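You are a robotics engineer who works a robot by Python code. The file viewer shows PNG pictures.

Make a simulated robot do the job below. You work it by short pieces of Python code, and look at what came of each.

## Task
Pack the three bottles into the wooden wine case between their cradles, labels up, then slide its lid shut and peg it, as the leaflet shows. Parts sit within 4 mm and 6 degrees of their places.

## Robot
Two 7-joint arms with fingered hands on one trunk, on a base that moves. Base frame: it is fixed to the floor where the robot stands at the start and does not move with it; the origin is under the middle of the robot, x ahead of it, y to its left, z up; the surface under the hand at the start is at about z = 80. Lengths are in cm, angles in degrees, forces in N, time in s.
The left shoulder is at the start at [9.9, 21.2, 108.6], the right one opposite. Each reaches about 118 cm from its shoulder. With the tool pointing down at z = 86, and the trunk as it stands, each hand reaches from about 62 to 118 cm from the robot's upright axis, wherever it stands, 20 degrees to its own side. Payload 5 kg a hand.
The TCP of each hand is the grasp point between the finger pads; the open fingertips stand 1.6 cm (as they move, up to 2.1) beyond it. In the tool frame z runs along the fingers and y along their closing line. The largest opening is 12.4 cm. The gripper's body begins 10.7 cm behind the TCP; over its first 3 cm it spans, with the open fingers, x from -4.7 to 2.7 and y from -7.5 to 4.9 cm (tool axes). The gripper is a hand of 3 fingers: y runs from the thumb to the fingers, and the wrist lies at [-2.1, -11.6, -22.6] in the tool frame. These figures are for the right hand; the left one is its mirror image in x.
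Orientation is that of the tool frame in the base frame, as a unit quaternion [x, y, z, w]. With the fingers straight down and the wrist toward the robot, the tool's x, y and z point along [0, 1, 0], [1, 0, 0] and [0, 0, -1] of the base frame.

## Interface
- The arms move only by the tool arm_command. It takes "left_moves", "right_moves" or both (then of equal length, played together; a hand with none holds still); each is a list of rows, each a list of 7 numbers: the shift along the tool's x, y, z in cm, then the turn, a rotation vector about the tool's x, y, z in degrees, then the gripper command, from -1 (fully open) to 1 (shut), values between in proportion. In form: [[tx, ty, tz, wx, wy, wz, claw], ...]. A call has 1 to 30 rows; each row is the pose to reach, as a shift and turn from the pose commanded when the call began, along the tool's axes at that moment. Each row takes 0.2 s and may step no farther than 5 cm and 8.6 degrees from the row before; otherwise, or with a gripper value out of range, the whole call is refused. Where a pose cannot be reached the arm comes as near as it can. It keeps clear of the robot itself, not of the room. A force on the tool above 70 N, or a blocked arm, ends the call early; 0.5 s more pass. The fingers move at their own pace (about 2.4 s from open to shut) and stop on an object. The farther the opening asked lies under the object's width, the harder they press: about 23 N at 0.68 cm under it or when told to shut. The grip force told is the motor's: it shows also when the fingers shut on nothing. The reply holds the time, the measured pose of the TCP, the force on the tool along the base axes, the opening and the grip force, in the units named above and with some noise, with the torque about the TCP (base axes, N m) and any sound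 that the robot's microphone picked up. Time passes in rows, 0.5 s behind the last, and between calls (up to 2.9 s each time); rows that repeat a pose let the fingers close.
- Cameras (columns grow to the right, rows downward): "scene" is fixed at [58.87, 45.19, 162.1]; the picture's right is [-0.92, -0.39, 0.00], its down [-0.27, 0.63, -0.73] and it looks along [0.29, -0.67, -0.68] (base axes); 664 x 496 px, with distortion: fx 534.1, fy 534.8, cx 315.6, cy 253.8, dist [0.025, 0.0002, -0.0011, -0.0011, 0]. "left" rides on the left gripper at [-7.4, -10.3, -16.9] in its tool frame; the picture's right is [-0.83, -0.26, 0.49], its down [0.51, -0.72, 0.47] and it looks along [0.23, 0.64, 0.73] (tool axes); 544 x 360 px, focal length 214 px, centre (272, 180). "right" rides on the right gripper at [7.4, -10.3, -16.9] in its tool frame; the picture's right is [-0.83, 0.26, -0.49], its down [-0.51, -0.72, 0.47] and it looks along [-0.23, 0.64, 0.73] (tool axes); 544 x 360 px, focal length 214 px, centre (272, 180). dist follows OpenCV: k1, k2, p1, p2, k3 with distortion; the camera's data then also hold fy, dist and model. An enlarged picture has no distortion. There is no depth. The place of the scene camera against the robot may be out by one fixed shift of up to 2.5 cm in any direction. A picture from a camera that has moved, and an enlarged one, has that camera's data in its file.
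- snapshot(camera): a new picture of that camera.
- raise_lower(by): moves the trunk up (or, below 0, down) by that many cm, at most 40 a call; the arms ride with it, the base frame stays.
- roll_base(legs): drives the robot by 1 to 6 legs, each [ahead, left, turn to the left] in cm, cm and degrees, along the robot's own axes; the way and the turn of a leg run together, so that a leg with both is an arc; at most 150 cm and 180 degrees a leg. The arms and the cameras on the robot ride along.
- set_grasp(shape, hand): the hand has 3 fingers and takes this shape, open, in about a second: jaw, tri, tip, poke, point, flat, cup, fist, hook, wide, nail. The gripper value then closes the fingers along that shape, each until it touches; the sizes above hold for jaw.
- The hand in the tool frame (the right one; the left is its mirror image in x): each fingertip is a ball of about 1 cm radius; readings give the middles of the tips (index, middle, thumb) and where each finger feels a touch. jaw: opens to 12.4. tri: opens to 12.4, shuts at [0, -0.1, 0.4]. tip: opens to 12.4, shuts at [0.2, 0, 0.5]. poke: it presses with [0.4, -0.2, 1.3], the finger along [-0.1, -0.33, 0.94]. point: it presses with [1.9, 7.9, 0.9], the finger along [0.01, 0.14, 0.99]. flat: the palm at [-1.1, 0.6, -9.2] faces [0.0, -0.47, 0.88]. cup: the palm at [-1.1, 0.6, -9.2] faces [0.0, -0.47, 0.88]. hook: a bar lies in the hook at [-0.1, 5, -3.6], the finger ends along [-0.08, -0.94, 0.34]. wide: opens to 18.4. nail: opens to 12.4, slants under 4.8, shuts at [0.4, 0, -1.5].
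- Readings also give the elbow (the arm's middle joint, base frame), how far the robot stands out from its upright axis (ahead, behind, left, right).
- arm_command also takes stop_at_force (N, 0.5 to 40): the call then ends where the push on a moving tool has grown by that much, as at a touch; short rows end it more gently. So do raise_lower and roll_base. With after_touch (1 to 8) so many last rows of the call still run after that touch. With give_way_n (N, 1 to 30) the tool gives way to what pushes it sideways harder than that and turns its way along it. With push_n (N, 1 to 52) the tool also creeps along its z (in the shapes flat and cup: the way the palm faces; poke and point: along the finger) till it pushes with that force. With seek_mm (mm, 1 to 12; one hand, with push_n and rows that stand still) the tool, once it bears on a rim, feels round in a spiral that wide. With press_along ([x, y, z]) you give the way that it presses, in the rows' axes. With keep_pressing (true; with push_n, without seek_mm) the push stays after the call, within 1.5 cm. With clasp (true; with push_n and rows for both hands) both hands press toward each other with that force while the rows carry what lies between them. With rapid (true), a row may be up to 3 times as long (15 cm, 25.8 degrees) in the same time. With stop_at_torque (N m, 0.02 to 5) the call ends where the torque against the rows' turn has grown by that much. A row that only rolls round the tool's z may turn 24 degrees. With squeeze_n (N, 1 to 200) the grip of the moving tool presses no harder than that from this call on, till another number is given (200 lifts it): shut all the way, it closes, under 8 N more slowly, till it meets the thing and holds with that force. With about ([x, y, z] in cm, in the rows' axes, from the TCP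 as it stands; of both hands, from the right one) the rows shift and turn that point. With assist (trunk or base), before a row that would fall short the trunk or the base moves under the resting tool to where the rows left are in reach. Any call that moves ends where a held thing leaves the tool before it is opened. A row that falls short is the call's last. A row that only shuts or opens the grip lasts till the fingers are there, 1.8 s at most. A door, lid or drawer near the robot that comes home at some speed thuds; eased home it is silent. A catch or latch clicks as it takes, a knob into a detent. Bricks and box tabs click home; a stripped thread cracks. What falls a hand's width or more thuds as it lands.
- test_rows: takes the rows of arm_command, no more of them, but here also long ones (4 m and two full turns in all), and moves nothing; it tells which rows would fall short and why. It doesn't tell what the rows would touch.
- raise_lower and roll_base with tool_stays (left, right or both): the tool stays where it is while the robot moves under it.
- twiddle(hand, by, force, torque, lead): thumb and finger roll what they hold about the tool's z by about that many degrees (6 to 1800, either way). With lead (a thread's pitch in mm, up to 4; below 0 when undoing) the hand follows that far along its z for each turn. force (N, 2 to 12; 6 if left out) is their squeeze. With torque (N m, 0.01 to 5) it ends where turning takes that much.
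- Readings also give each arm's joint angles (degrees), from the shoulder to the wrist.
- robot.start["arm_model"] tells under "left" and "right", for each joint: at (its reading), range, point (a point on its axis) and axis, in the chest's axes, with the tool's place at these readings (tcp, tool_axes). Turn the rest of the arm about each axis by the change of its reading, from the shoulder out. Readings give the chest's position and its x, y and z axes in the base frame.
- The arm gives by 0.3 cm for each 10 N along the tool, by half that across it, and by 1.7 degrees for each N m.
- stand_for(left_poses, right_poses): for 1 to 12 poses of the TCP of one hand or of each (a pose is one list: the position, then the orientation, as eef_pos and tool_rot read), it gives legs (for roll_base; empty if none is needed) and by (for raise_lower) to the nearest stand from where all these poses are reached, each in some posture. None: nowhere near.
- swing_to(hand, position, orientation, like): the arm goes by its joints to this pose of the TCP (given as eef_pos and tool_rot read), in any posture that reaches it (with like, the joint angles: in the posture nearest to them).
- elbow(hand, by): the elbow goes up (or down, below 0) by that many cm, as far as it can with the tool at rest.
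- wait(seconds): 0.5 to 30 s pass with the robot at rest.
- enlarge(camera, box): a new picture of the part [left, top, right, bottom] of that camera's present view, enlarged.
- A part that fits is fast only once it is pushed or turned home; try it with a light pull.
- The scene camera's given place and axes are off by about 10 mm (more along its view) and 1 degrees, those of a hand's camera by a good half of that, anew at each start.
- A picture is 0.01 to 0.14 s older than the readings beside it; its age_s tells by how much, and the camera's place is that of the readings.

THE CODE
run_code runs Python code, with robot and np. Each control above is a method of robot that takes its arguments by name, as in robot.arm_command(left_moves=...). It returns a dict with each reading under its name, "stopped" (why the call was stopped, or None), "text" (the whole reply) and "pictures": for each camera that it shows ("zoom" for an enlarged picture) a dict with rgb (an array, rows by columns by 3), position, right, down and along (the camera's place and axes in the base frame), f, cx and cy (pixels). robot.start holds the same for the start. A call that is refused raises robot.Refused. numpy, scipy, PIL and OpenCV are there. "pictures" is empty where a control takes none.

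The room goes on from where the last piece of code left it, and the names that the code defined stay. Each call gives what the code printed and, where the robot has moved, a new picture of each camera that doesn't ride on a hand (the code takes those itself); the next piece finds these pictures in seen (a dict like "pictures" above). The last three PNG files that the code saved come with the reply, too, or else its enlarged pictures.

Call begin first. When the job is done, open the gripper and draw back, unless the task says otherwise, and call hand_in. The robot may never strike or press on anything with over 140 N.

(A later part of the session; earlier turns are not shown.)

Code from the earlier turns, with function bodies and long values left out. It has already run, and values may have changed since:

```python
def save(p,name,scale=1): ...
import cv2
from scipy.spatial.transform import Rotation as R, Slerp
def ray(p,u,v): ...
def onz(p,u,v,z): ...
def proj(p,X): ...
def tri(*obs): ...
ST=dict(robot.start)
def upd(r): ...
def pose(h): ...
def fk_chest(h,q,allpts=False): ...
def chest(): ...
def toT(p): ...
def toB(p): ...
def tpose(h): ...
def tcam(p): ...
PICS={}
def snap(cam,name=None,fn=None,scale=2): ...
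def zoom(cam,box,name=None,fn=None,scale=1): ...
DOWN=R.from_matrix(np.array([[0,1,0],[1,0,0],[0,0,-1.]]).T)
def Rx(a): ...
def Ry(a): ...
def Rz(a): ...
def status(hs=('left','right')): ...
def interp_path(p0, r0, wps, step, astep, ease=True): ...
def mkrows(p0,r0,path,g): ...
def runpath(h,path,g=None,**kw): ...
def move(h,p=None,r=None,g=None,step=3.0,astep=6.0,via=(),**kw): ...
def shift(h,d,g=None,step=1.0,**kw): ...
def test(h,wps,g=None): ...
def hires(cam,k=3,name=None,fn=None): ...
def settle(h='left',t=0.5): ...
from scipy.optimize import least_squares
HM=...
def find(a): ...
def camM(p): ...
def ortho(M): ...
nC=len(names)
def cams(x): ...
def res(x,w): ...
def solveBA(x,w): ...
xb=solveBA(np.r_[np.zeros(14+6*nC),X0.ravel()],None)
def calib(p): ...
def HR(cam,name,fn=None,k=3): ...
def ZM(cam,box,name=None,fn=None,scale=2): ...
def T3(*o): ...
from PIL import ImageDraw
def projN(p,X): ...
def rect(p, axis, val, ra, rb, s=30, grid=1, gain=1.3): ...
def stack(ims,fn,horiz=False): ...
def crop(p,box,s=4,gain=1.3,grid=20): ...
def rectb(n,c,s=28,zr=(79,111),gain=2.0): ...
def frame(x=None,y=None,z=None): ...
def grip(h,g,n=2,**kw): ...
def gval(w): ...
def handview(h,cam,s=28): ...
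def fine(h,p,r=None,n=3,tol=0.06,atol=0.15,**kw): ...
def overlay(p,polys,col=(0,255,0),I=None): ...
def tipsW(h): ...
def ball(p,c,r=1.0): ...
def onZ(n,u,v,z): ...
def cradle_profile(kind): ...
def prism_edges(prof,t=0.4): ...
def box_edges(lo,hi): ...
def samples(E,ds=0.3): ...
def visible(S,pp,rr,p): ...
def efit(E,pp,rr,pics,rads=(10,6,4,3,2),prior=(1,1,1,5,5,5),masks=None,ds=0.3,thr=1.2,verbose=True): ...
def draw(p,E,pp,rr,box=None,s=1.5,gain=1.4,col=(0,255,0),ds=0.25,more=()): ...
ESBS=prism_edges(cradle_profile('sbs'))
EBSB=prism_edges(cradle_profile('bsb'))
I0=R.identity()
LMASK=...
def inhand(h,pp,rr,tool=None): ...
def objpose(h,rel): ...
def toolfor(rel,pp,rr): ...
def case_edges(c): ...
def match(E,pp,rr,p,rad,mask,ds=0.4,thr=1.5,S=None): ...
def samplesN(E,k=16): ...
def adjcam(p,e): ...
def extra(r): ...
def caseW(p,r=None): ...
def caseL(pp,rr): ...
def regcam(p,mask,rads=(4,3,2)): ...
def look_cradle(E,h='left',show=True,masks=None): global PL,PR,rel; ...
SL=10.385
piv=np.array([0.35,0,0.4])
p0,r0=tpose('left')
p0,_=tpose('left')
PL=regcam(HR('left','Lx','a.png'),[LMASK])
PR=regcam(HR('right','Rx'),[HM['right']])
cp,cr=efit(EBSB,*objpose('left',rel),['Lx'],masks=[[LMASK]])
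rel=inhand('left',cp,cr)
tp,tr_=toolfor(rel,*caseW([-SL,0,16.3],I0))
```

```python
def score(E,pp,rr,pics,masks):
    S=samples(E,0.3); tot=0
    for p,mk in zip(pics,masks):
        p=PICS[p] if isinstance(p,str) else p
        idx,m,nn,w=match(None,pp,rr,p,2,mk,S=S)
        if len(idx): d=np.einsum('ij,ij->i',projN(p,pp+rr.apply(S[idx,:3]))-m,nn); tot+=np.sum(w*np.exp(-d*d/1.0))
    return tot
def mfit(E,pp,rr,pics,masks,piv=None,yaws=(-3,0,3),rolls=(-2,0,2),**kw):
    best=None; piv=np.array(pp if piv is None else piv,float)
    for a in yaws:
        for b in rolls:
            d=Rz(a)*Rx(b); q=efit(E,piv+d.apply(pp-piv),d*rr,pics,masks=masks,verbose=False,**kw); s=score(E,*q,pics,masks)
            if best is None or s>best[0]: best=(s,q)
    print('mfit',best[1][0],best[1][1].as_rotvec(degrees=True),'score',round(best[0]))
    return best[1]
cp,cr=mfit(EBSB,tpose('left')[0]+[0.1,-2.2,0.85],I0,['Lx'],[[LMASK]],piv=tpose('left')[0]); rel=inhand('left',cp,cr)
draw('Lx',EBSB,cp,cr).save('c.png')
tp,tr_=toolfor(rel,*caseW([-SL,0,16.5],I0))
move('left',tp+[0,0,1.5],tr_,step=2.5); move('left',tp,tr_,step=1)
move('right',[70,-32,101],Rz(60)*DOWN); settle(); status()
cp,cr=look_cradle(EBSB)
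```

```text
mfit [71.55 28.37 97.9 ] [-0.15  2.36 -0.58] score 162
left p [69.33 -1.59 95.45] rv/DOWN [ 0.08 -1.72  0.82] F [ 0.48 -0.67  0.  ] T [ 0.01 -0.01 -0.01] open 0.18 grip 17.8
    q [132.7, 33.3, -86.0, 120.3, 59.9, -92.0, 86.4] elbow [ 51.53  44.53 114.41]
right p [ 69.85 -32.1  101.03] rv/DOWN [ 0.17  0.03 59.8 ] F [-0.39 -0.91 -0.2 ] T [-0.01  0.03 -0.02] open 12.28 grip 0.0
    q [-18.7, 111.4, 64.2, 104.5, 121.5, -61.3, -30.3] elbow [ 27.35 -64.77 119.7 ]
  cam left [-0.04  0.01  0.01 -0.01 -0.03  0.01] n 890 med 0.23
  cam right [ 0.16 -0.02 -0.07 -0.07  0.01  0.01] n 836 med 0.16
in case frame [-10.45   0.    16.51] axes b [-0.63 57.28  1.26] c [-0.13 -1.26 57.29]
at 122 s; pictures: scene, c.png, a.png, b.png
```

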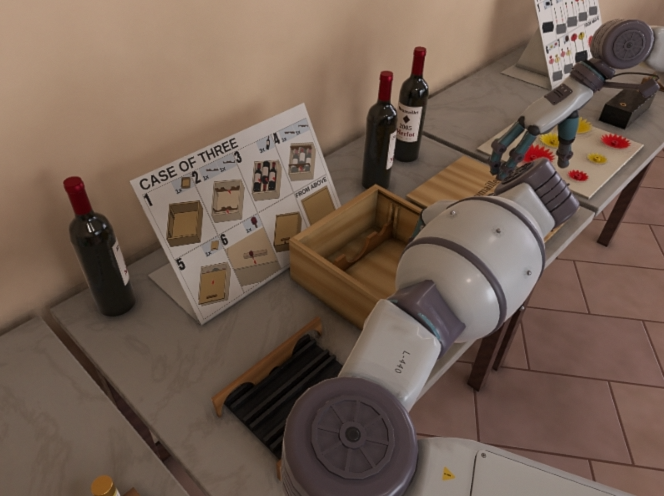

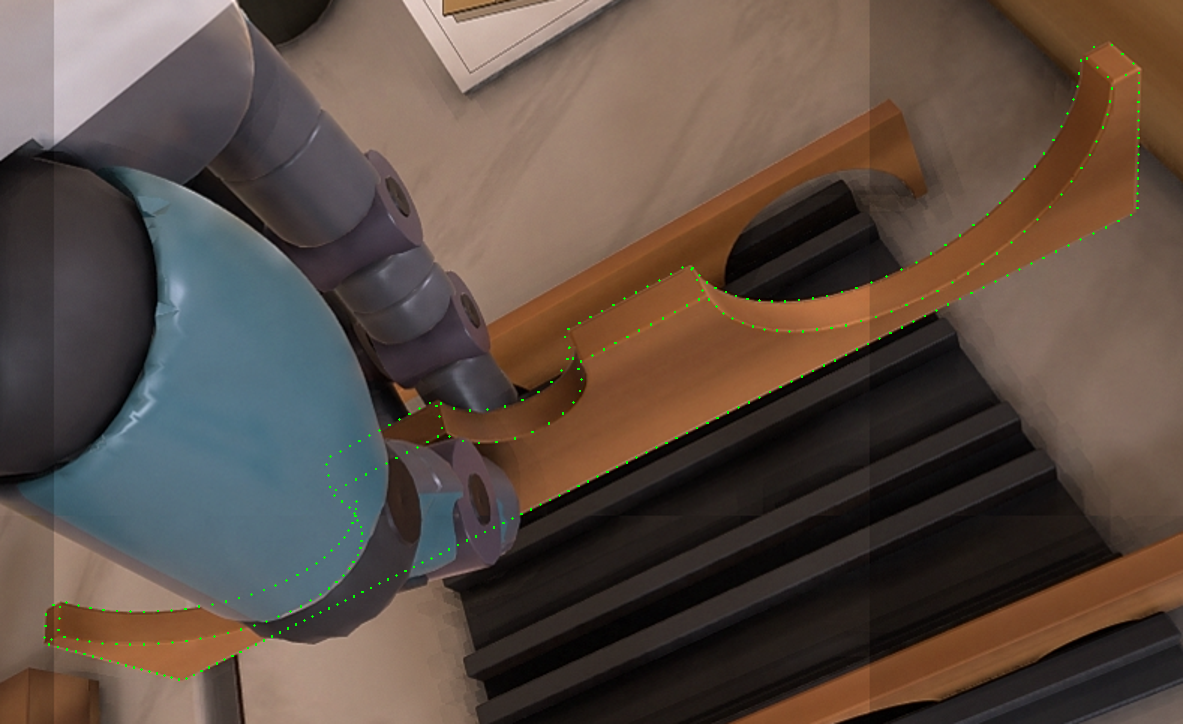

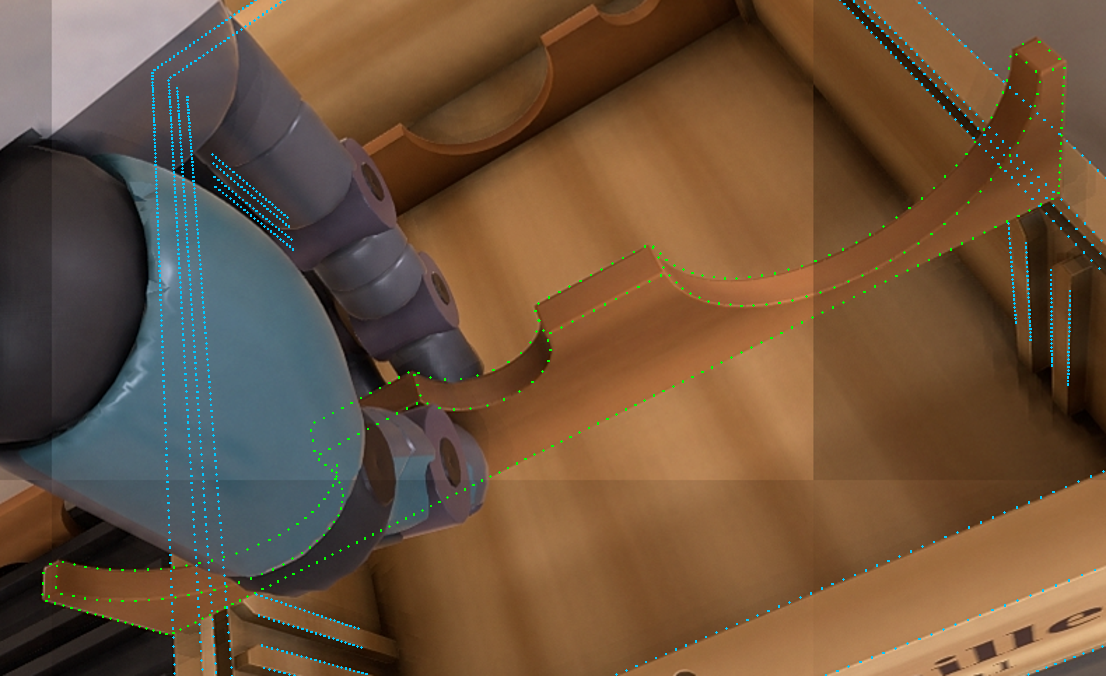

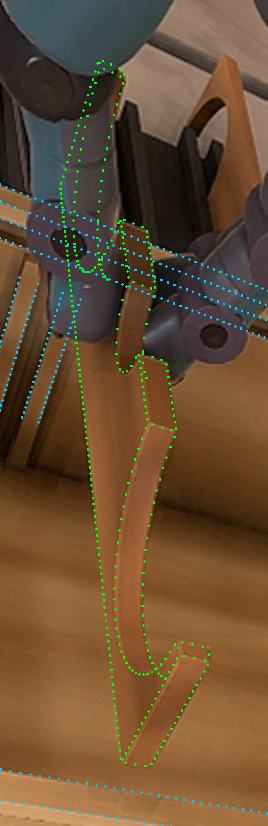

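```python
fine('left',*toolfor(rel,*caseW([-SL,0,15.9],I0)))
cp,cr=look_cradle(EBSB,show=False)
l,lr=caseL(cp,cr)
if abs(l[0]+SL)<0.15 and abs(l[1])<0.13 and abs(lr.apply([0,1,0])[0])<0.01:
    tp,tr_=toolfor(rel,*caseW([-SL,0,11.0],I0))
    move('left',tp,tr_,step=0.3,stop_at_force=3.5); status('left')
    cp,cr=look_cradle(EBSB)
```

```text
cam left [-0.05 -0.15  0.01 -0.2   0.15 -0.1 ] n 894 med 0.24
  cam right [ 0.15 -0.02 -0.08 -0.08  0.01  0.01] n 837 med 0.15
in case frame [-10.3   -0.09  15.93] axes b [ 0.09 57.3   0.15] c [ 0.04 -0.15 57.3 ]
left p [69.35 -1.52 90.09] rv/DOWN [-0.88 -1.9  -0.  ] F [ 1.37 -1.29  0.5 ] T [-0.04 -0.01 -0.01] open 0.19 grip 17.8
    q [127.7, 34.2, -88.3, 121.4, 54.0, -88.9, 87.6] elbow [ 51.73  44.97 111.16]
  cam left [-0.03 -0.13  0.   -0.08  0.03 -0.01] n 892 med 0.18
  cam right [ 0.    0.01 -0.04 -0.08 -0.   -0.04] n 802 med 0.16
in case frame [-10.37   0.05  11.14] axes b [ 0.01 57.3   0.5 ] c [ 0.22 -0.5  57.3 ]
at 128 s; pictures: scene, a.png, b.png
```

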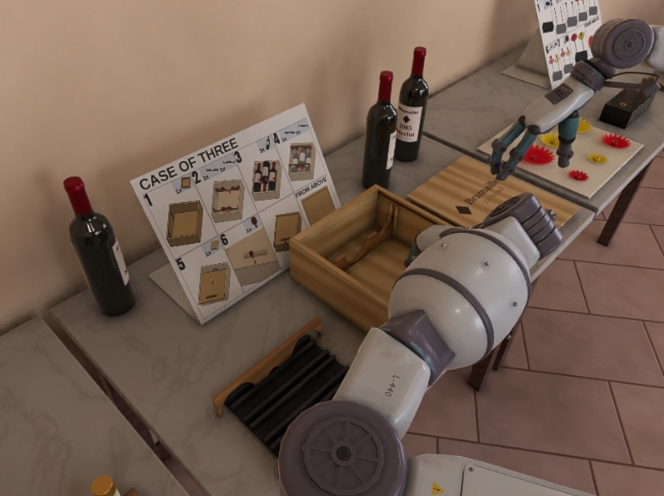

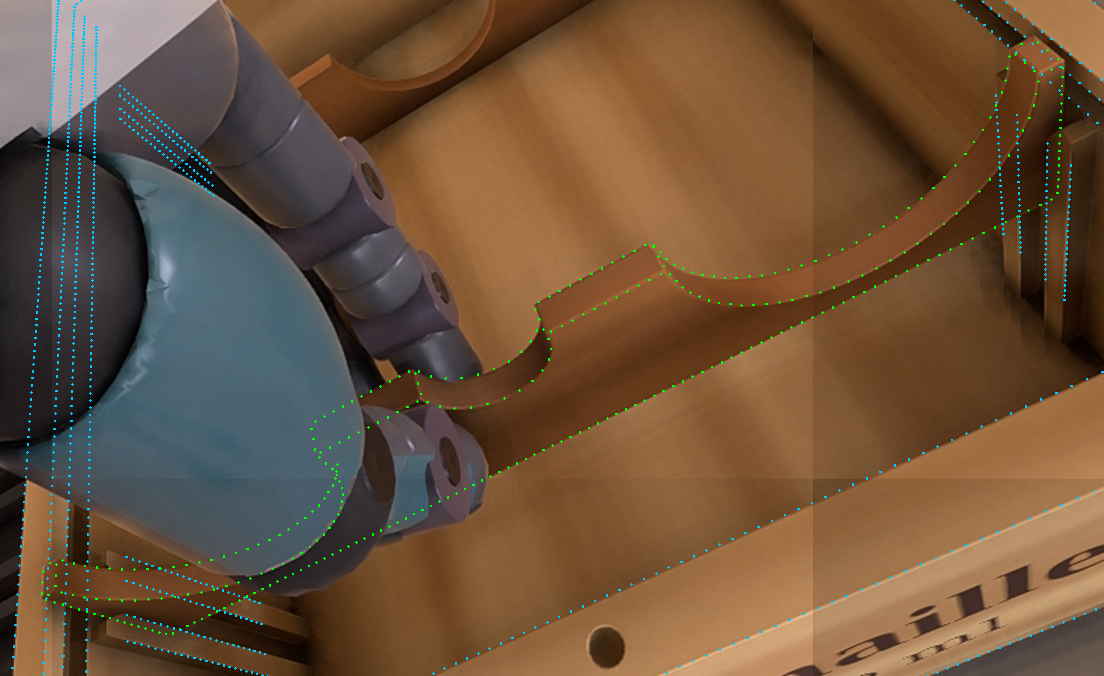

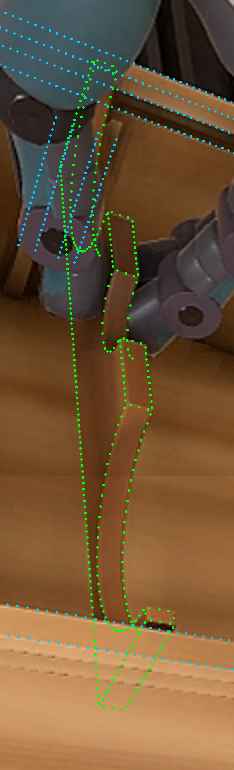

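```python
grip('left',1,3,squeeze_n=5)
p0,r0=tpose('left'); c0=p0+r0.apply(piv); path=[]
for t in np.linspace(0,1,12)[1:]:
    rr=Ry(14*t)*r0; path.append((c0+[0,-0.03*t,-2.5*t]-rr.apply(piv),rr))
runpath('left',path,stop_at_force=4); status('left')
p0,r0=tpose('left')
move('left',[p0[0],p0[1],84.0],r0,step=0.25,stop_at_force=4); status('left'); print(ST['left_touch'])
PL=regcam(HR('left','Lx'),[LMASK]); PR=regcam(HR('right','Rx'),[HM['right']])
cp,cr=efit(EBSB,*caseW([-SL,0,tpose('left')[0][2]-78.95],I0),[PL,PR],masks=[[LMASK],[HM['right']]]); print(caseL(cp,cr)[0])
draw(PL,EBSB,cp,cr,s=1.4).save('a.png'); crop(PR,(200,0,800,480),2,grid=0).save('b.png')
```

```text
left opening 0.16 grip 5.3 tips [[-0.89, 1.13, 0.59], [1.53, 1.19, 0.36], [0.04, -1.32, 0.39]] 
left p [69.5  -1.52 87.4 ] rv/DOWN [-1.04 11.94  0.38] F [0.26 0.43 0.8 ] T [-0.   -0.02  0.02] open 0.15 grip 5.0
    q [126.3, 32.8, -86.9, 113.2, 67.0, -87.9, 81.2] elbow [ 52.11  43.85 109.36]
left p [69.53 -1.41 83.94] rv/DOWN [-1.1  11.85  0.38] F [-0.02 -0.22 -0.1 ] T [ 0.03 -0.03  0.04] open 0.15 grip 5.0
    q [123.9, 32.9, -88.6, 113.3, 63.9, -86.0, 81.9] elbow [ 52.09  43.9  107.87]
[[-0.84, 0.33, 0.6], [1.52, 0.33, 0.64], [-0.09, -0.55, 0.31]]
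  cam left [-0.14 -0.12  0.01 -0.07  0.15 -0.02] n 667 med 0.26
  cam right [ 0.01  0.03 -0.01 -0.08 -0.   -0.03] n 794 med 0.19
fit [69.41 -3.75 85.04] rv [-0.3   1.42  0.11] n [201, 173] med 0.35
[-10.34   0.02   5.13]
at 135 s; pictures: scene, a.png, b.png
```

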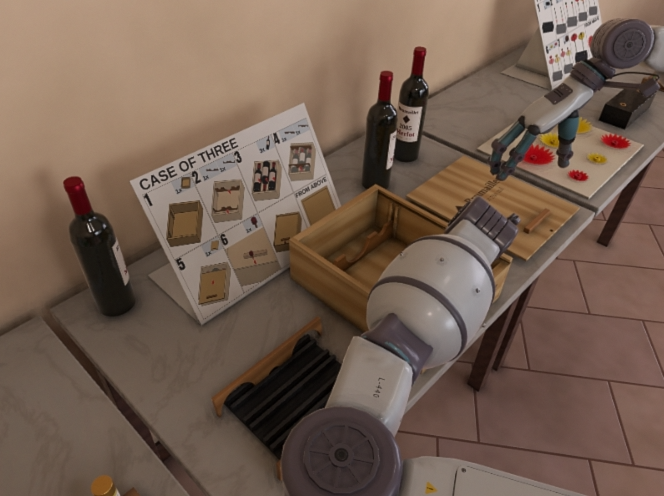

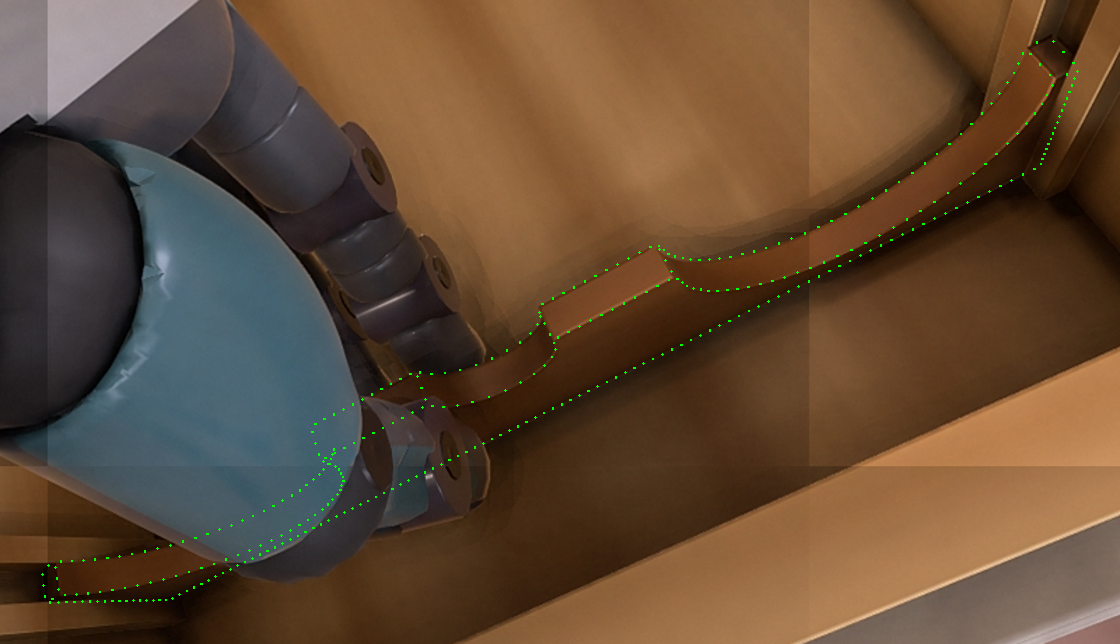

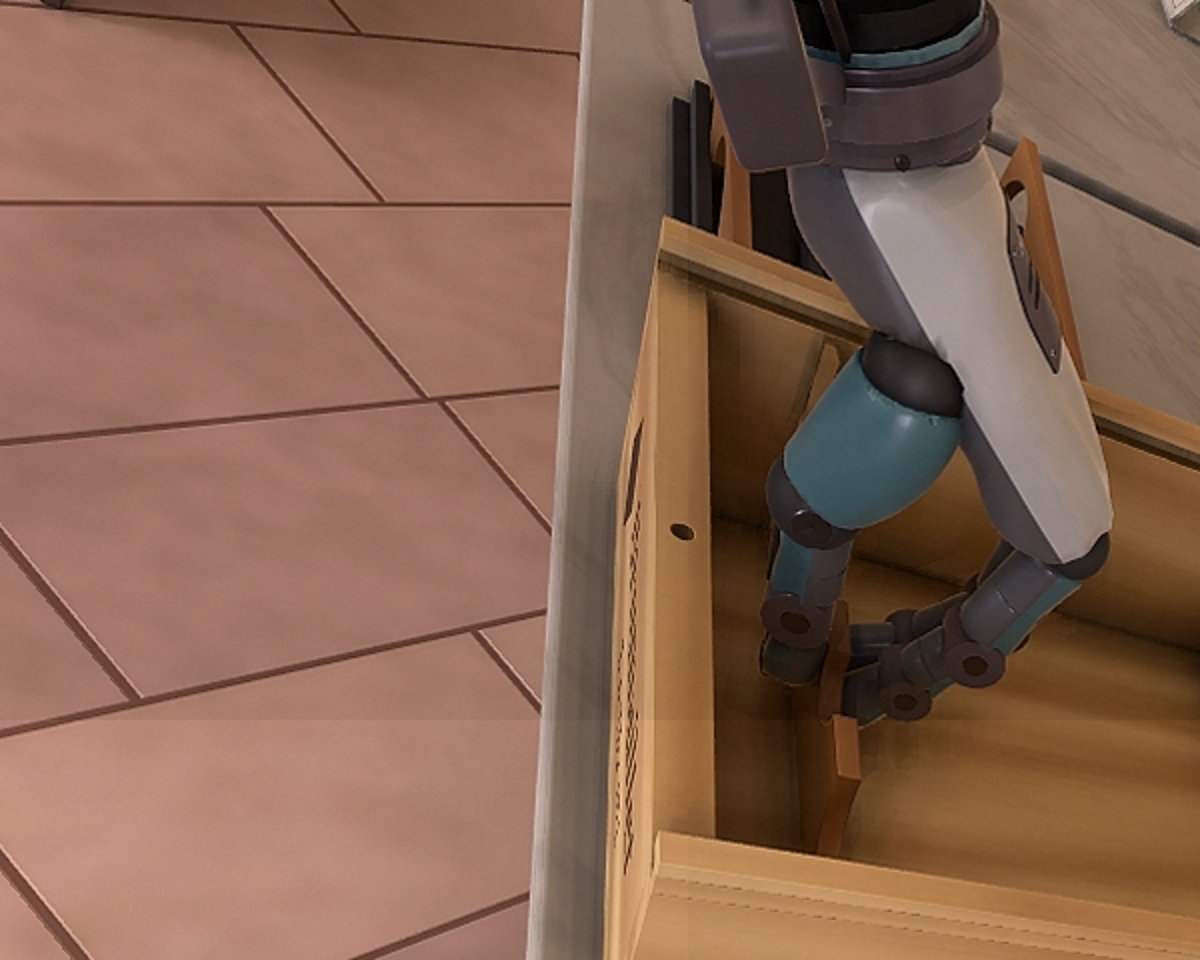

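```python
grip('left',gval(1.5),4,squeeze_n=200)
shift('left',[0.1,0,2.5],step=0.4,stop_at_force=4); shift('left',[1,0,9],step=1.5)
move('left',[76,6,102],DOWN); settle()
PL=regcam(HR('left','Lx','c.png'),[LMASK]); PR=regcam(HR('right','Rx'),[HM['right']])
cp,cr=efit(EBSB,*caseW([-SL,0,5.2],I0),[PL,PR],masks=[[LMASK],[HM['right']]],rads=(4,3,2)); print(caseL(cp,cr)[0])
# leaflet plane from tracked features
Xs=xb[14+6*nC:].reshape(-1,3); m=(Xs[:,0]>98)&(Xs[:,1]>-12)&(Xs[:,1]<32)&(Xs[:,2]>81)
Q=Xs[m]
for it in range(5):
    c=Q.mean(0); n=np.linalg.svd(Q-c)[2][2]; d=np.abs((Q-c)@n); Q=Q[d<max(0.1,2.5*np.median(d))]
print('leaflet',c,n,len(Q)); LP=(c,n)
def onplane(p,u,v,pl):
    o,d=ray(PICS[p] if isinstance(p,str) else p,u,v); return o+d*((pl[0]-o)@pl[1])/(d@pl[1])
print('corners',onplane('L7',752,122,LP),onplane('L7',883,510,LP),onplane('L3',722,117,LP),'panel4',onplane('L11',820,270,LP),'panel3',onplane('L2',855,262,LP))
print('foot',onZ('R8',270,213,80),onZ('L7',826,381,80),'table back',onZ('R8',803,277,80),onZ('R8',824,1000,80),onZ('L8',953,275,80),onZ('L8',785,980,80))
```

```text
left opening 1.48 grip 0.1 tips [[-0.78, 1.7, 0.5], [1.61, 1.74, 0.49], [-0.08, -1.85, 0.42]] 
  cam left [-0.02 -0.03  0.02 -0.04  0.01  0.09] n 771 med 0.18
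  cam right [-0.    0.04 -0.02 -0.06 -0.   -0.02] n 886 med 0.13
fit [69.3  -3.77 84.85] rv [ 0.35 -0.46  0.13] n [310, 240] med 0.37
[-10.45   0.01   4.94]
leaflet [109.19   7.12  97.77] [-0.87  0.01  0.5 ] 542
corners [114.33  30.64 106.26] [99.42 30.85 80.43] [113.91 -11.24 106.28] panel4 [108.72  -5.45  97.18] panel3 [108.72   4.77  97.  ]
foot [118.32 -11.13  80.  ] [119.2   30.53  80.  ] table back [124.6  -58.31  80.  ] [ 61.   -58.43  80.  ] [124.16  49.67  80.  ] [60.72 48.78 80.  ]
at 144 s; pictures: scene, c.png
```

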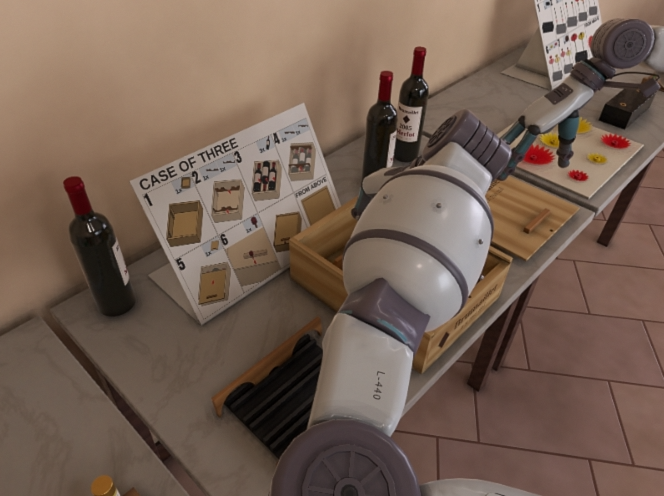

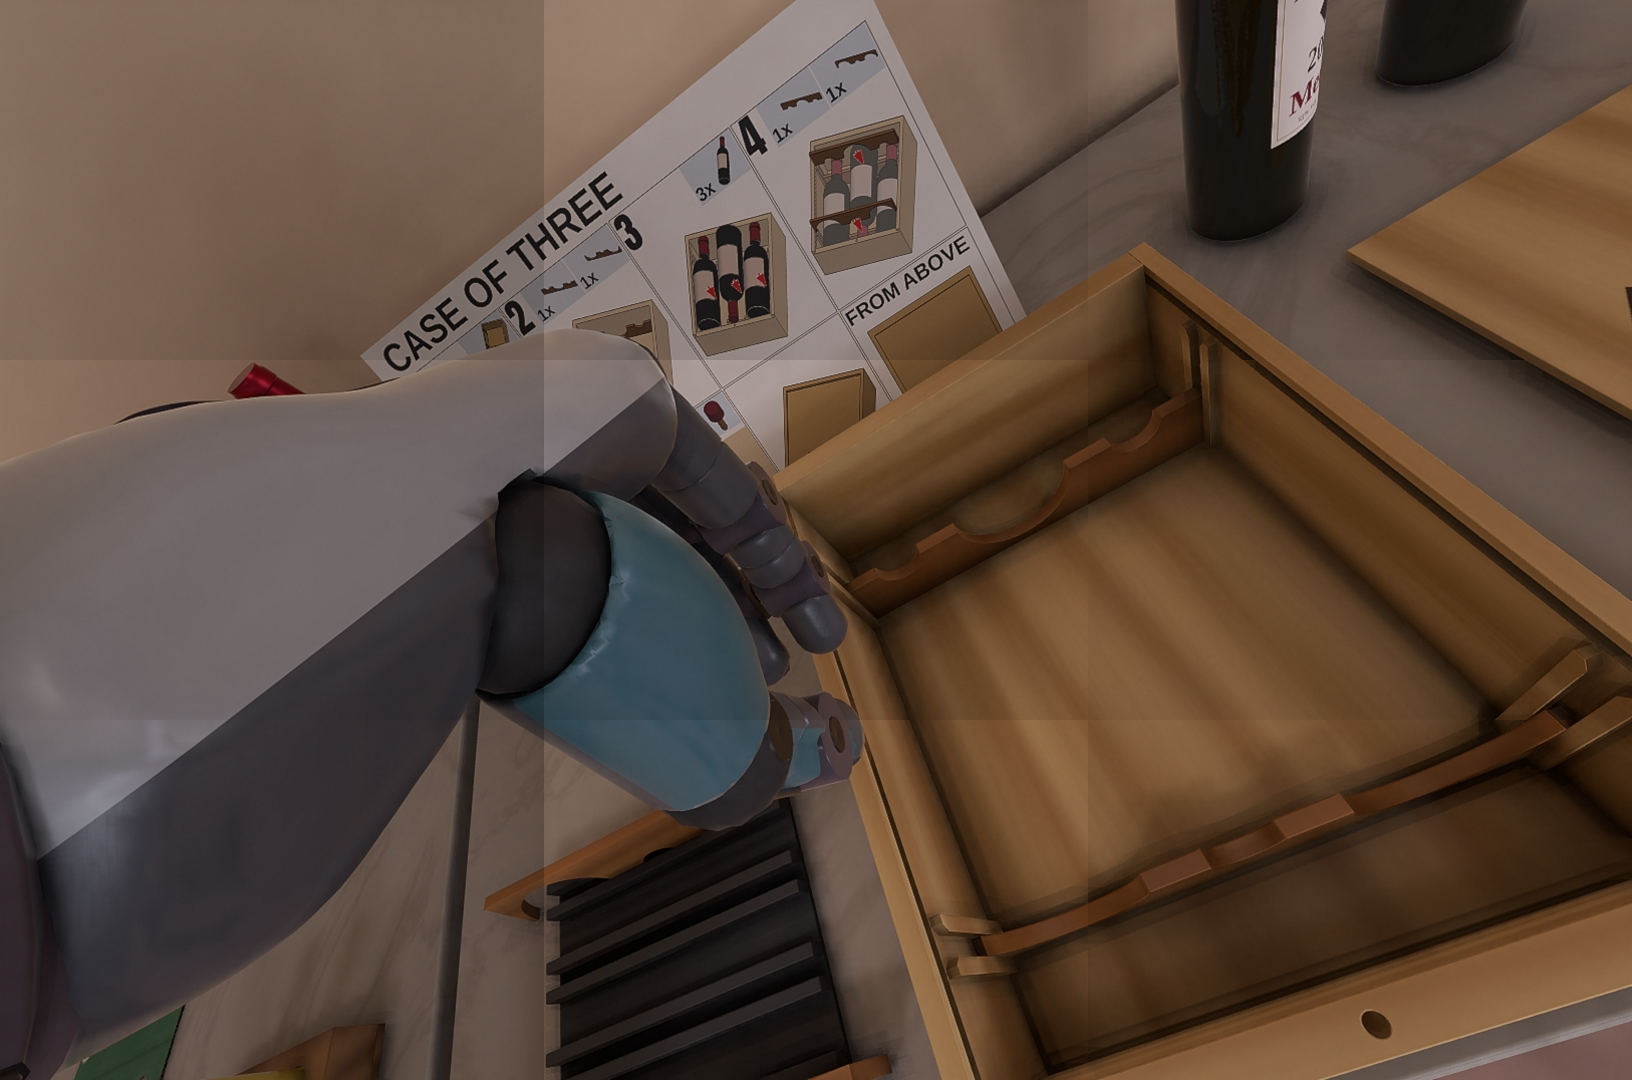

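```python
move('left',[97,10,102],Ry(-15)*DOWN); settle()
def panel(cen,cam='left',half=4.6,s=100):
    base=calib(snap(cam)); c=proj(base,cen); z=ZM(cam,[c[0]-60,c[1]-40,c[0]+60,c[1]+40])
    n=LP[1]*np.sign(-LP[1][0]); ex=np.cross([0,0,1],n); ex/=np.linalg.norm(ex); ey=np.cross(n,ex)
    a=(np.arange(int(2*half*s))+.5)/s-half; A,B=np.meshgrid(a,-a); X=np.array(cen)+A[...,None]*ex+B[...,None]*ey
    uv=(projN(z,X)-.5).astype('float32'); im=cv2.remap(np.asarray(z['rgb']).astype('uint8'),uv[...,0],uv[...,1],cv2.INTER_CUBIC)
    return dict(rgb=im)
PN4=panel([108.72,-5.45,97.0]); PN3=panel([108.72,4.77,97.0])
crop(PN4,(0,0,920,920),1.2,1.4,50).save('a.png'); crop(PN3,(0,0,920,920),1.2,1.4,50).save('b.png')
```

```text
at 147 s; pictures: scene, a.png, b.png
```

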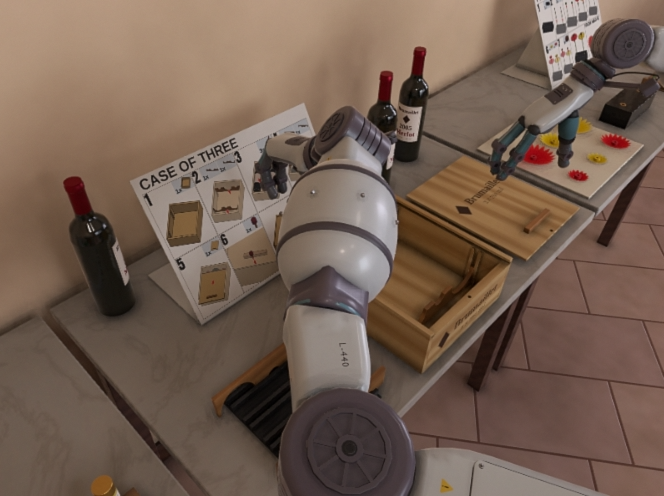

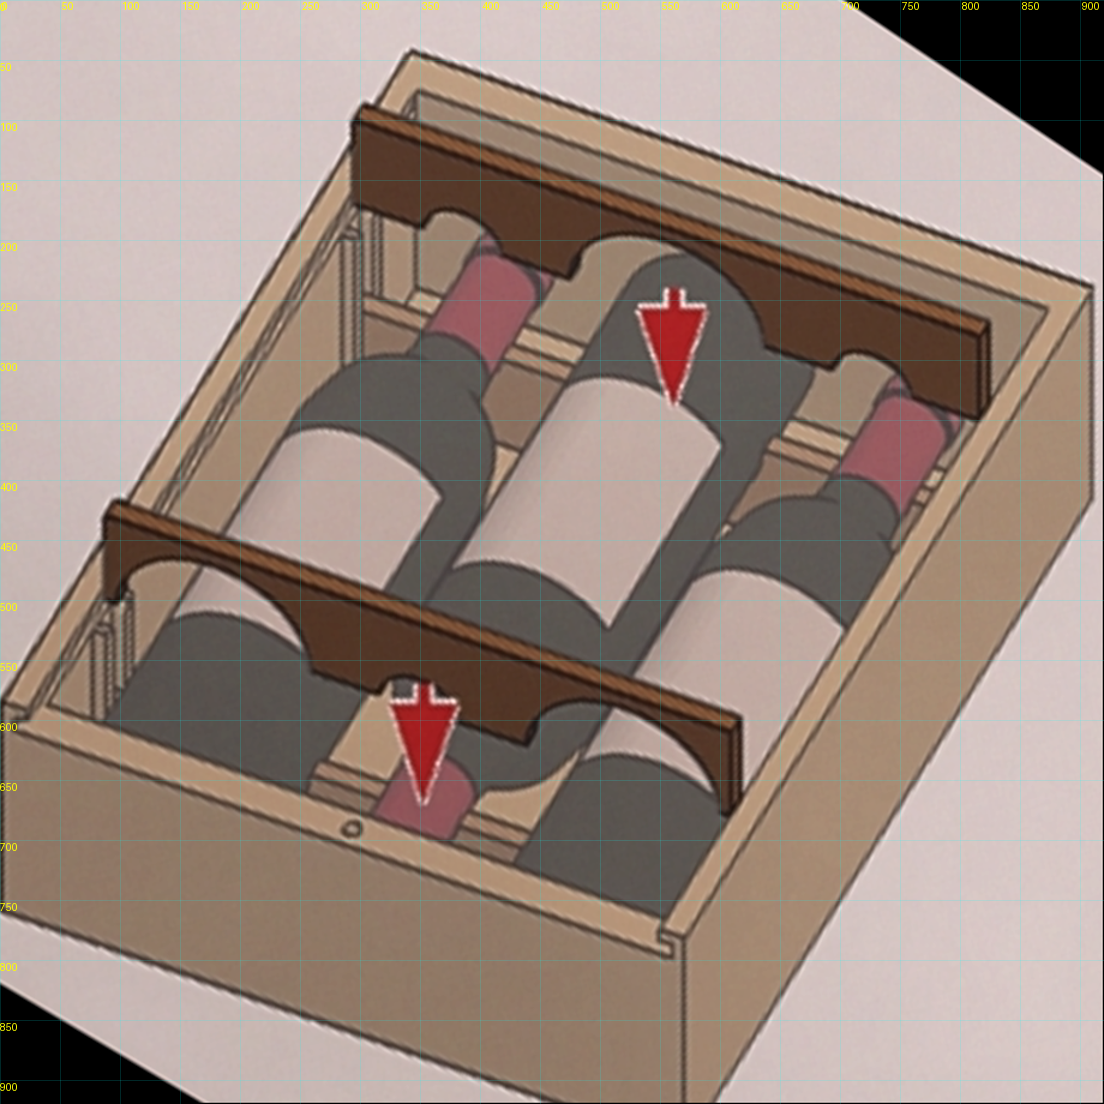

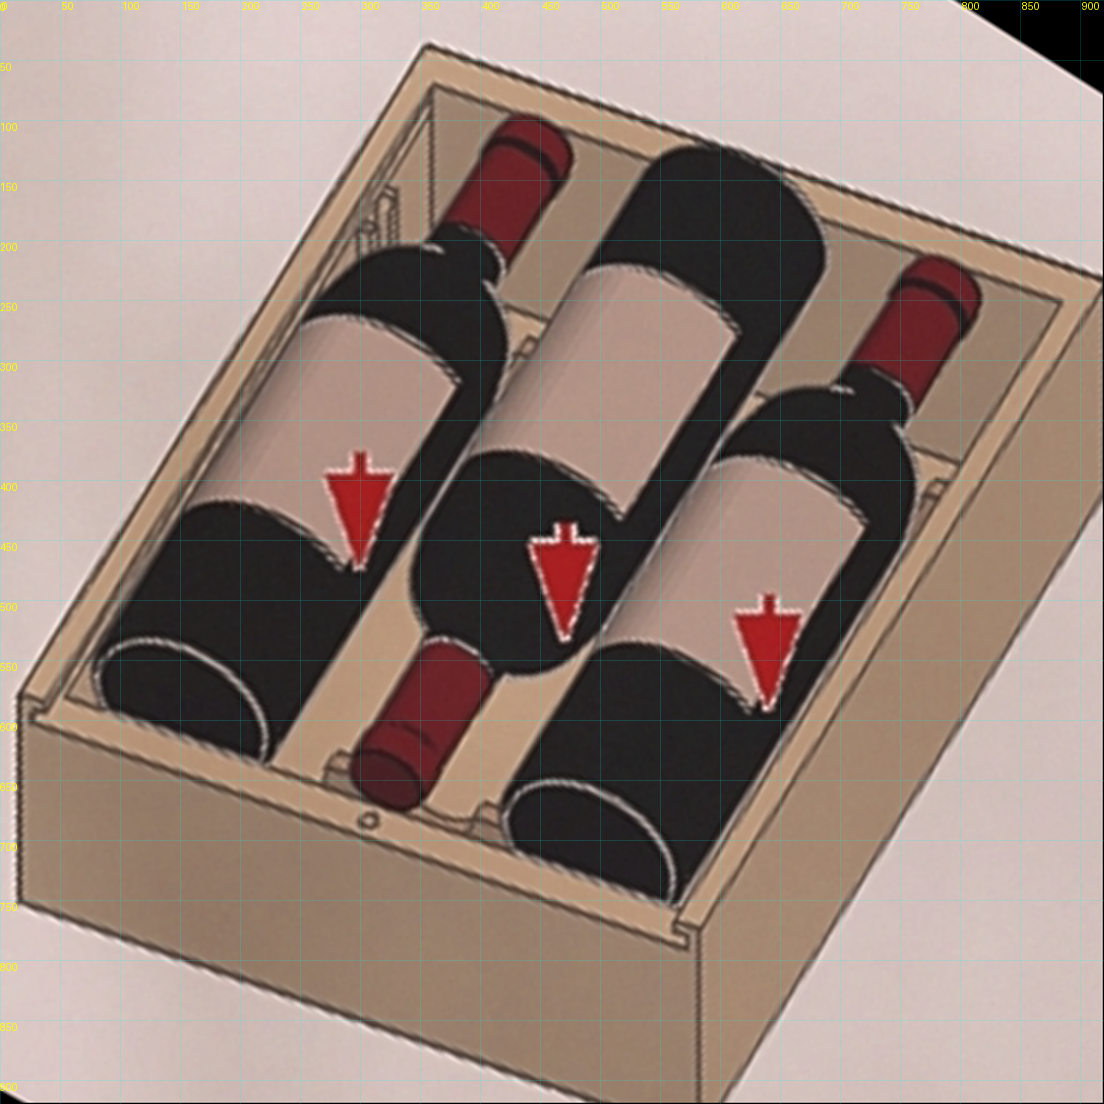

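```python
print(T3(('R7',413,352),('R8',380,181),('L3',1037,100)),T3(('R7',375,469),('R8',422,313),('L3',1064,213)))
BP=dict(r=3.72,rn=1.46,l0=6.85,l1=16.35,ha=60.,L=29.6,cap=23.4,rl=3.75,rt=1.45)
def bottle_samples(c,pp,rr,p):
    # bottle frame: z along axis from base, x through label centre. rows: point, tangent, n1, n2
    cam=rr.inv().apply(p['position']-pp); a0=np.arctan2(cam[1],cam[0]); D=np.hypot(cam[0],cam[1]); S=[]
    cv=lambda a:np.array([np.cos(a),np.sin(a),0]); tv=lambda a:np.array([-np.sin(a),np.cos(a),0]); Z=np.array([0,0,1.])
    for r_,s0,s1,k in((c['r'],1,17.5,34),(c['rn'],23.8,27.6,10)):
        for sg in(-1,1):
            a=a0+sg*np.arccos(min(1,r_/D))
            for s in np.linspace(s0,s1,k): S.append(np.r_[r_*cv(a)+s*Z,Z,cv(a0),cv(a0)])
    ha=np.radians(c['ha'])
    for s in(c['l0'],c['l1']):
        for a in np.linspace(-ha,ha,22)[1:-1]: S.append(np.r_[c['rl']*cv(a)+s*Z,tv(a),cv(a)-.15*cv(a0),cv(a)-.15*cv(a0)])
    for a in(-ha,ha):
        for s in np.linspace(c['l0'],c['l1'],26)[1:-1]: S.append(np.r_[c['rl']*cv(a)+s*Z,Z,cv(a)-.15*cv(a0),cv(a)-.15*cv(a0)])
    for a in np.linspace(0,2*np.pi,20,endpoint=False):
        S.append(np.r_[c['rt']*cv(a)+c['L']*Z,tv(a),Z,cv(a)]); S.append(np.r_[c['rn']*cv(a)+c['cap']*Z,tv(a),cv(a)-.15*cv(a0),cv(a)-.15*cv(a0)])
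    return np.array(S)
def bfit(pp,rr,pics,masks=None,rads=(8,5,3,2),prior=(1,1,1,3,3,10),free=(),verbose=True):
    pics=[PICS[n] if isinstance(n,str) else n for n in pics]; masks=masks or [[HM[p['cam']]] if p['cam'] in HM else None for p in pics]
    p00,r00=np.array(pp,float),rr; x=np.r_[np.zeros(6),[BP[k] for k in free]]; xi=x.copy(); mid=np.array([0,0,12.])
    def un(y):
        r1=r00*R.from_rotvec(np.radians(y[3:6])); return p00+r00.apply(mid+y[:3])-r1.apply(mid),r1,{**BP,**dict(zip(free,y[6:]))}
    for rad in rads:
        pp,rr,c=un(x); MM=[match(None,pp,rr,p,rad,mk,S=bottle_samples(c,pp,rr,p),thr=2) for p,mk in zip(pics,masks)]
        S0_=[bottle_samples(c,pp,rr,p)[:,:3] for p in pics]; xc=x.copy()
        dS=[[(bottle_samples({**c,k:c[k]+.01},pp,rr,p)[:,:3]-s)/.01 for k in free] for p,s in zip(pics,S0_)]
        def f(y):
            q,r1,_=un(y); o=[]
            for p,s,d,(idx,m,nn,w) in zip(pics,S0_,dS,MM):
                sx=s+(np.tensordot(y[6:]-xc[6:],d,1) if free else 0)
                if len(idx): o.append(w*np.einsum('ij,ij->i',projN(p,q+r1.apply(sx[idx]))-m,nn))
            return np.concatenate(o+[y[:6]/np.array(prior),(y[6:]-xi[6:])/3])
        so=least_squares(f,x,loss='cauchy',f_scale=max(.7,rad/4)); x=so.x
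    pp,rr,c=un(x)
    if verbose: print('bottle base',pp,'axis',rr.apply([0,0,1]).round(3),'label',rr.apply([1,0,0]).round(3),'az %.1f'%np.degrees(np.arctan2(*rr.apply([1,0,0])[[1,0]])),[len(m[0]) for m in MM],'med %.2f'%np.median(np.abs(so.fun)),{k:round(float(c[k]),2) for k in free} or '')
    return (pp,rr,c) if free else (pp,rr)
def bdraw(p,bs,s=1.5,box=None,gain=1.5):
    if isinstance(p,str): p=PICS[p]
    uv=[]
    for pp,rr in bs:
        S=bottle_samples(BP,pp,rr,p); uv.append(projN(p,pp+rr.apply(S[visible(S,pp,rr,p),:3])))
    uv=np.concatenate(uv); H,W=p['rgb'].shape[:2]
    if box is None: box=(int(np.clip(uv[:,0].min()-40,0,W-50)),int(np.clip(uv[:,1].min()-40,0,H-50)),int(np.clip(uv[:,0].max()+40,60,W)),int(np.clip(uv[:,1].max()+40,60,H)))
    I=crop(p,box,s,gain,grid=0); D=ImageDraw.Draw(I)
    for u,v in uv:
        x,y=(u-box[0])*s-.5,(v-box[1])*s-.5; D.ellipse([x-1,y-1,x+1,y+1],fill=(0,255,0))
    return I
p2,r2,c=bfit([107.8,-29.17,79.9],Rz(236),['R7','R8','L3','L2','R2','L5','R11'],prior=(1,1,.001,.01,.01,10),free=list(BP),rads=(8,5,3,2,2))
BP=dict(c)
B={2:(p2,r2)}
B[3]=bfit([111.14,-45.95,79.9],Rz(112),['R7','R8','L3','R2','L5'],prior=(1,1,.1,.1,.1,10))
B[1]=bfit([116.56,39.2,79.9],Rz(270),['L7','L8','L9','L10','L6'],prior=(1,1,.1,.1,.1,10))
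stack([bdraw('R7',[B[2],B[3]]),bdraw('L7',[B[1]]),bdraw('L9',[B[1]])],'a.png',True)
```

```text
(array([102.65, -28.48,  96.37]), [0.03, 0.03, 0.0]) (array([102.65, -28.49,  86.77]), [0.05, 0.11, 0.06])
bottle base [106.95 -29.2   79.9 ] axis [-0.01 -0.01  1.  ] label [-0.79 -0.61 -0.01] az -142.3 [170, 154, 68, 44, 148, 99, 0] med 0.51 {'r': 3.6, 'rn': 1.45, 'l0': 7.93, 'l1': 16.35, 'ha': 45.01, 'L': 29.59, 'cap': 23.66, 'rl': 4.03, 'rt': 1.42}
bottle base [110.85 -46.23  79.85] axis [-0.03  0.01  1.  ] label [-0.42  0.91 -0.03] az 115.2 [157, 87, 31, 157, 136] med 0.64 
bottle base [116.85  39.49  80.15] axis [-0.03 -0.01  1.  ] label [ 0.16 -0.99 -0.  ] az -80.8 [117, 109, 93, 105, 147] med 0.71
at 147 s; pictures: a.png
```

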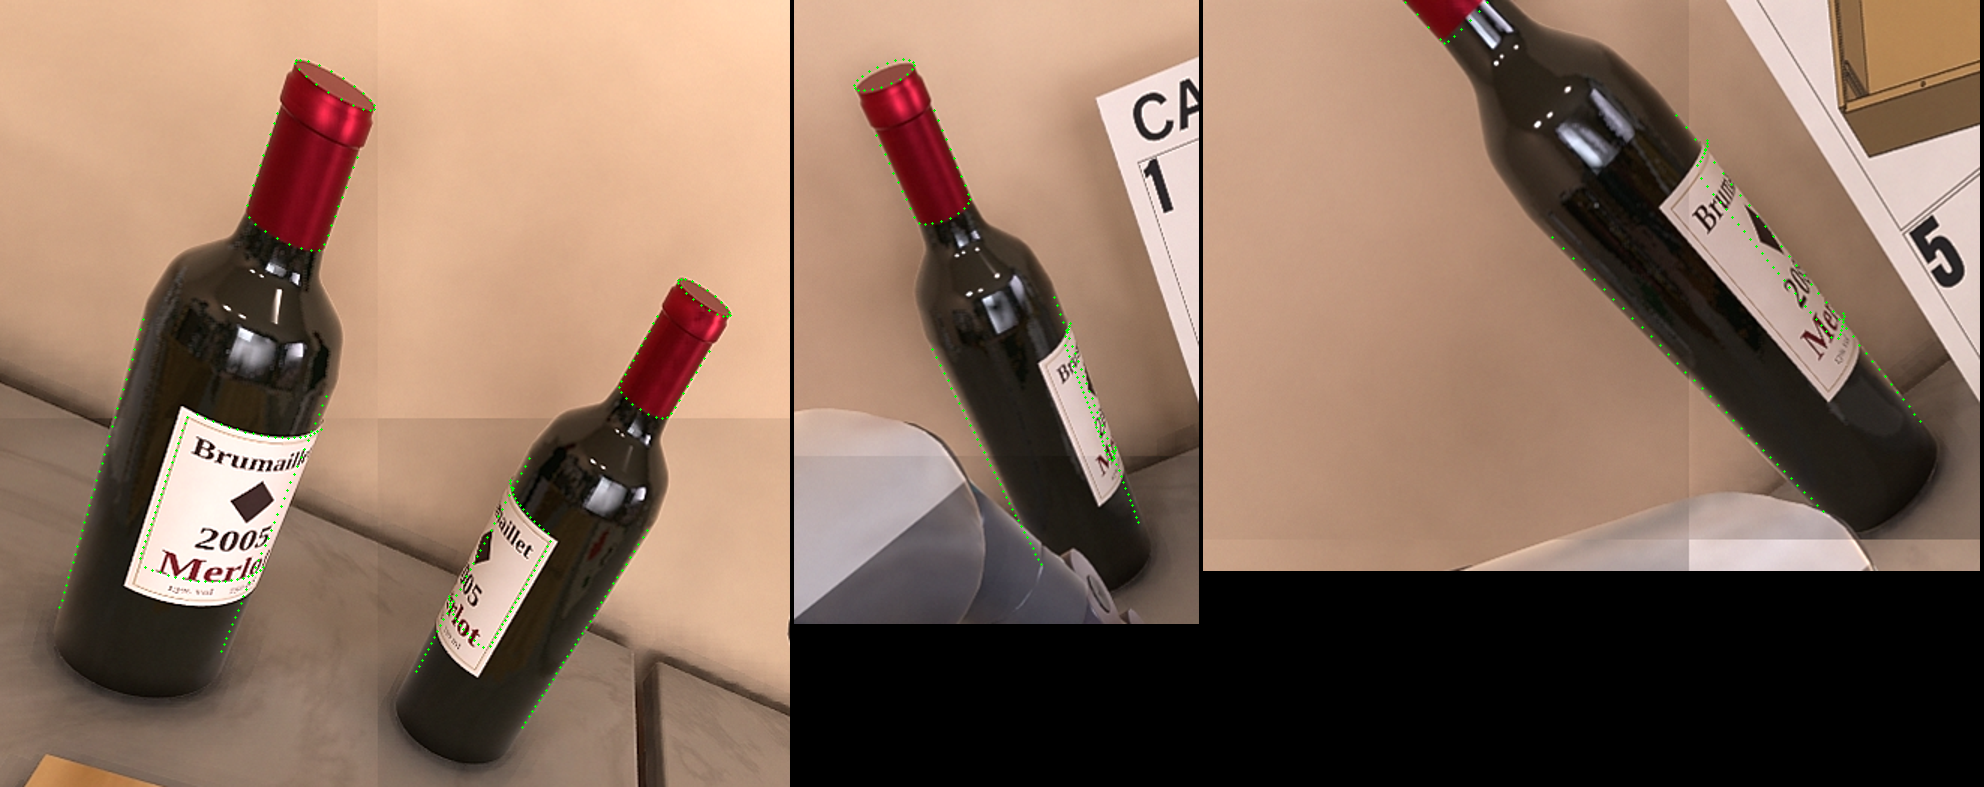

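```python
def irls(fdata,fprior,x,fs,it=4):
    for i in range(it):
        w=1/np.sqrt(1+(fdata(x)/fs)**2)
        x=least_squares(lambda y:np.r_[w*fdata(y),fprior(y)],x,method='lm',max_nfev=200).x
    return x
def bfit(pp,rr,pics,masks=None,rads=(8,5,3,2),prior=(1,1,1,3,3,10),free=(),verbose=True,pts=()):
    # pts: [(picture,u,v,bottle-frame point)] clicked points, used for the start
    pics=[PICS[n] if isinstance(n,str) else n for n in pics]; masks=masks or [[HM[p['cam']]] if p['cam'] in HM else None for p in pics]
    p00,r00=np.array(pp,float),rr; x=np.r_[np.zeros(6),[BP[k] for k in free]]; xi=x.copy(); mid=np.array([0,0,12.])
    def un(y):
        r1=r00*R.from_rotvec(np.radians(y[3:6])); return p00+r00.apply(mid+y[:3])-r1.apply(mid),r1,{**BP,**dict(zip(free,y[6:]))}
    fp=lambda y:np.r_[y[:6]/np.array(prior),(y[6:]-xi[6:])/2]
    if pts:
        def f0(y):
            q,r1,_=un(y); return np.concatenate([projN(PICS[n] if isinstance(n,str) else n,q+r1.apply(X))-[u,v] for n,u,v,X in pts])
        x=irls(f0,fp,x,5,2)
    for rad in rads:
        pp,rr,c=un(x); MM=[match(None,pp,rr,p,rad,mk,S=bottle_samples(c,pp,rr,p),thr=2) for p,mk in zip(pics,masks)]
        S0_=[bottle_samples(c,pp,rr,p)[:,:3] for p in pics]; xc=x.copy()
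        dS=[[(bottle_samples({**c,k:c[k]+.01},pp,rr,p)[:,:3]-s)/.01 for k in free] for p,s in zip(pics,S0_)]
        def f(y):
            q,r1,_=un(y); o=[]
            for p,s,d,(idx,m,nn,w) in zip(pics,S0_,dS,MM):
                sx=s+(np.tensordot(y[6:]-xc[6:],d,1) if free else 0)
                if len(idx): o.append(w*np.einsum('ij,ij->i',projN(p,q+r1.apply(sx[idx]))-m,nn))
            return np.concatenate(o)
        x=irls(f,fp,x,max(.7,rad/4))
    pp,rr,c=un(x)
    if verbose: print('bottle base',pp,'axis*57',rr.apply([0,0,57.3]).round(1),'label*57',rr.apply([57.3,0,0]).round(1),'az %.1f'%(np.degrees(np.arctan2(*rr.apply([1,0,0])[[1,0]]))%360),[len(m[0]) for m in MM] if rads else '','med %.2f'%np.median(np.abs(f(x))) if rads else '',{k:round(float(c[k]),2) for k in free} or '')
    return (pp,rr,c) if free else (pp,rr)
BP=dict(r=3.72,rn=1.46,l0=6.87,l1=16.47,ha=60.,L=29.6,cap=23.6,rl=3.75,rt=1.43)
def lc(side,top):  # label corner; side -1 = reader's left
    a=np.radians(side*BP['ha']); return np.array([BP['rl']*np.cos(a),BP['rl']*np.sin(a),BP['l1'] if top else BP['l0']])
TOPC=np.array([0,0,29.6]); UP=(2,2,.02,.01,.01,20)
pts=[('R7',413,352,lc(-1,1)),('R8',380,181,lc(-1,1)),('L3',1037,100,lc(-1,1)),('R7',375,469,lc(-1,0)),('R8',422,313,lc(-1,0)),('L3',1064,213,lc(-1,0)),('R7',515,136,TOPC)]
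p2,r2=bfit([106.3,-29,79.9],Rz(232),['R7'],prior=UP,rads=(),pts=pts)
p2,r2,c=bfit(p2,r2,['R7','R8','L3','L2','R2','L5'],prior=UP,free=list(BP),rads=(4,3,2,2)); BP=dict(c); B={2:(p2,r2)}
B[3]=bfit([111,-46,79.9],Rz(112),['R7','R8','L3','R2','L5'],prior=UP,rads=(4,3,2),pts=[('R7',663,442,lc(1,1)),('R8',666,211,lc(1,1)),('R7',612,531,lc(1,0)),('R8',660,326,lc(1,0)),('R7',761,278,TOPC),('L3',1190,75,lc(1,0))])
B[1]=bfit([116.5,39.2,79.9],Rz(270),['L7','L8','L9','L10','L6'],prior=UP,rads=(4,3,2),pts=[('L7',612,108,TOPC),('L7',714,298,lc(-1,1)),('L8',1010,171,lc(-1,1)),('L8',1042,280,lc(-1,0)),('L9',525,137,lc(-1,1)),('L9',638,267,lc(-1,0))])
stack([bdraw('R7',[B[2],B[3]]),bdraw('L7',[B[1]]),bdraw('L9',[B[1]])],'a.png',True)
```

```text
bottle base [106.33 -29.26  79.91] axis*57 [ 0.  -0.  57.3] label*57 [-38.2 -42.7   0. ] az 228.2   
bottle base [106.19 -29.42  79.91] axis*57 [-0.   0.  57.3] label*57 [-40.3 -40.8   0. ] az 225.4 [173, 141, 110, 85, 169, 155] med 0.19 {'r': 3.64, 'rn': 1.42, 'l0': 6.7, 'l1': 16.54, 'ha': 60.03, 'L': 29.73, 'cap': 23.89, 'rl': 3.7, 'rt': 1.4}
bottle base [109.09 -45.63  79.91] axis*57 [-0.   0.  57.3] label*57 [-15.6  55.1  -0. ] az 105.8 [164, 137, 74, 168, 165] med 0.22 
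bottle base [116.04  39.23  79.87] axis*57 [-0.   0.  57.3] label*57 [ -7.  -56.9   0. ] az 263.0 [134, 133, 108, 123, 151] med 0.39
at 147 s; pictures: a.png
```

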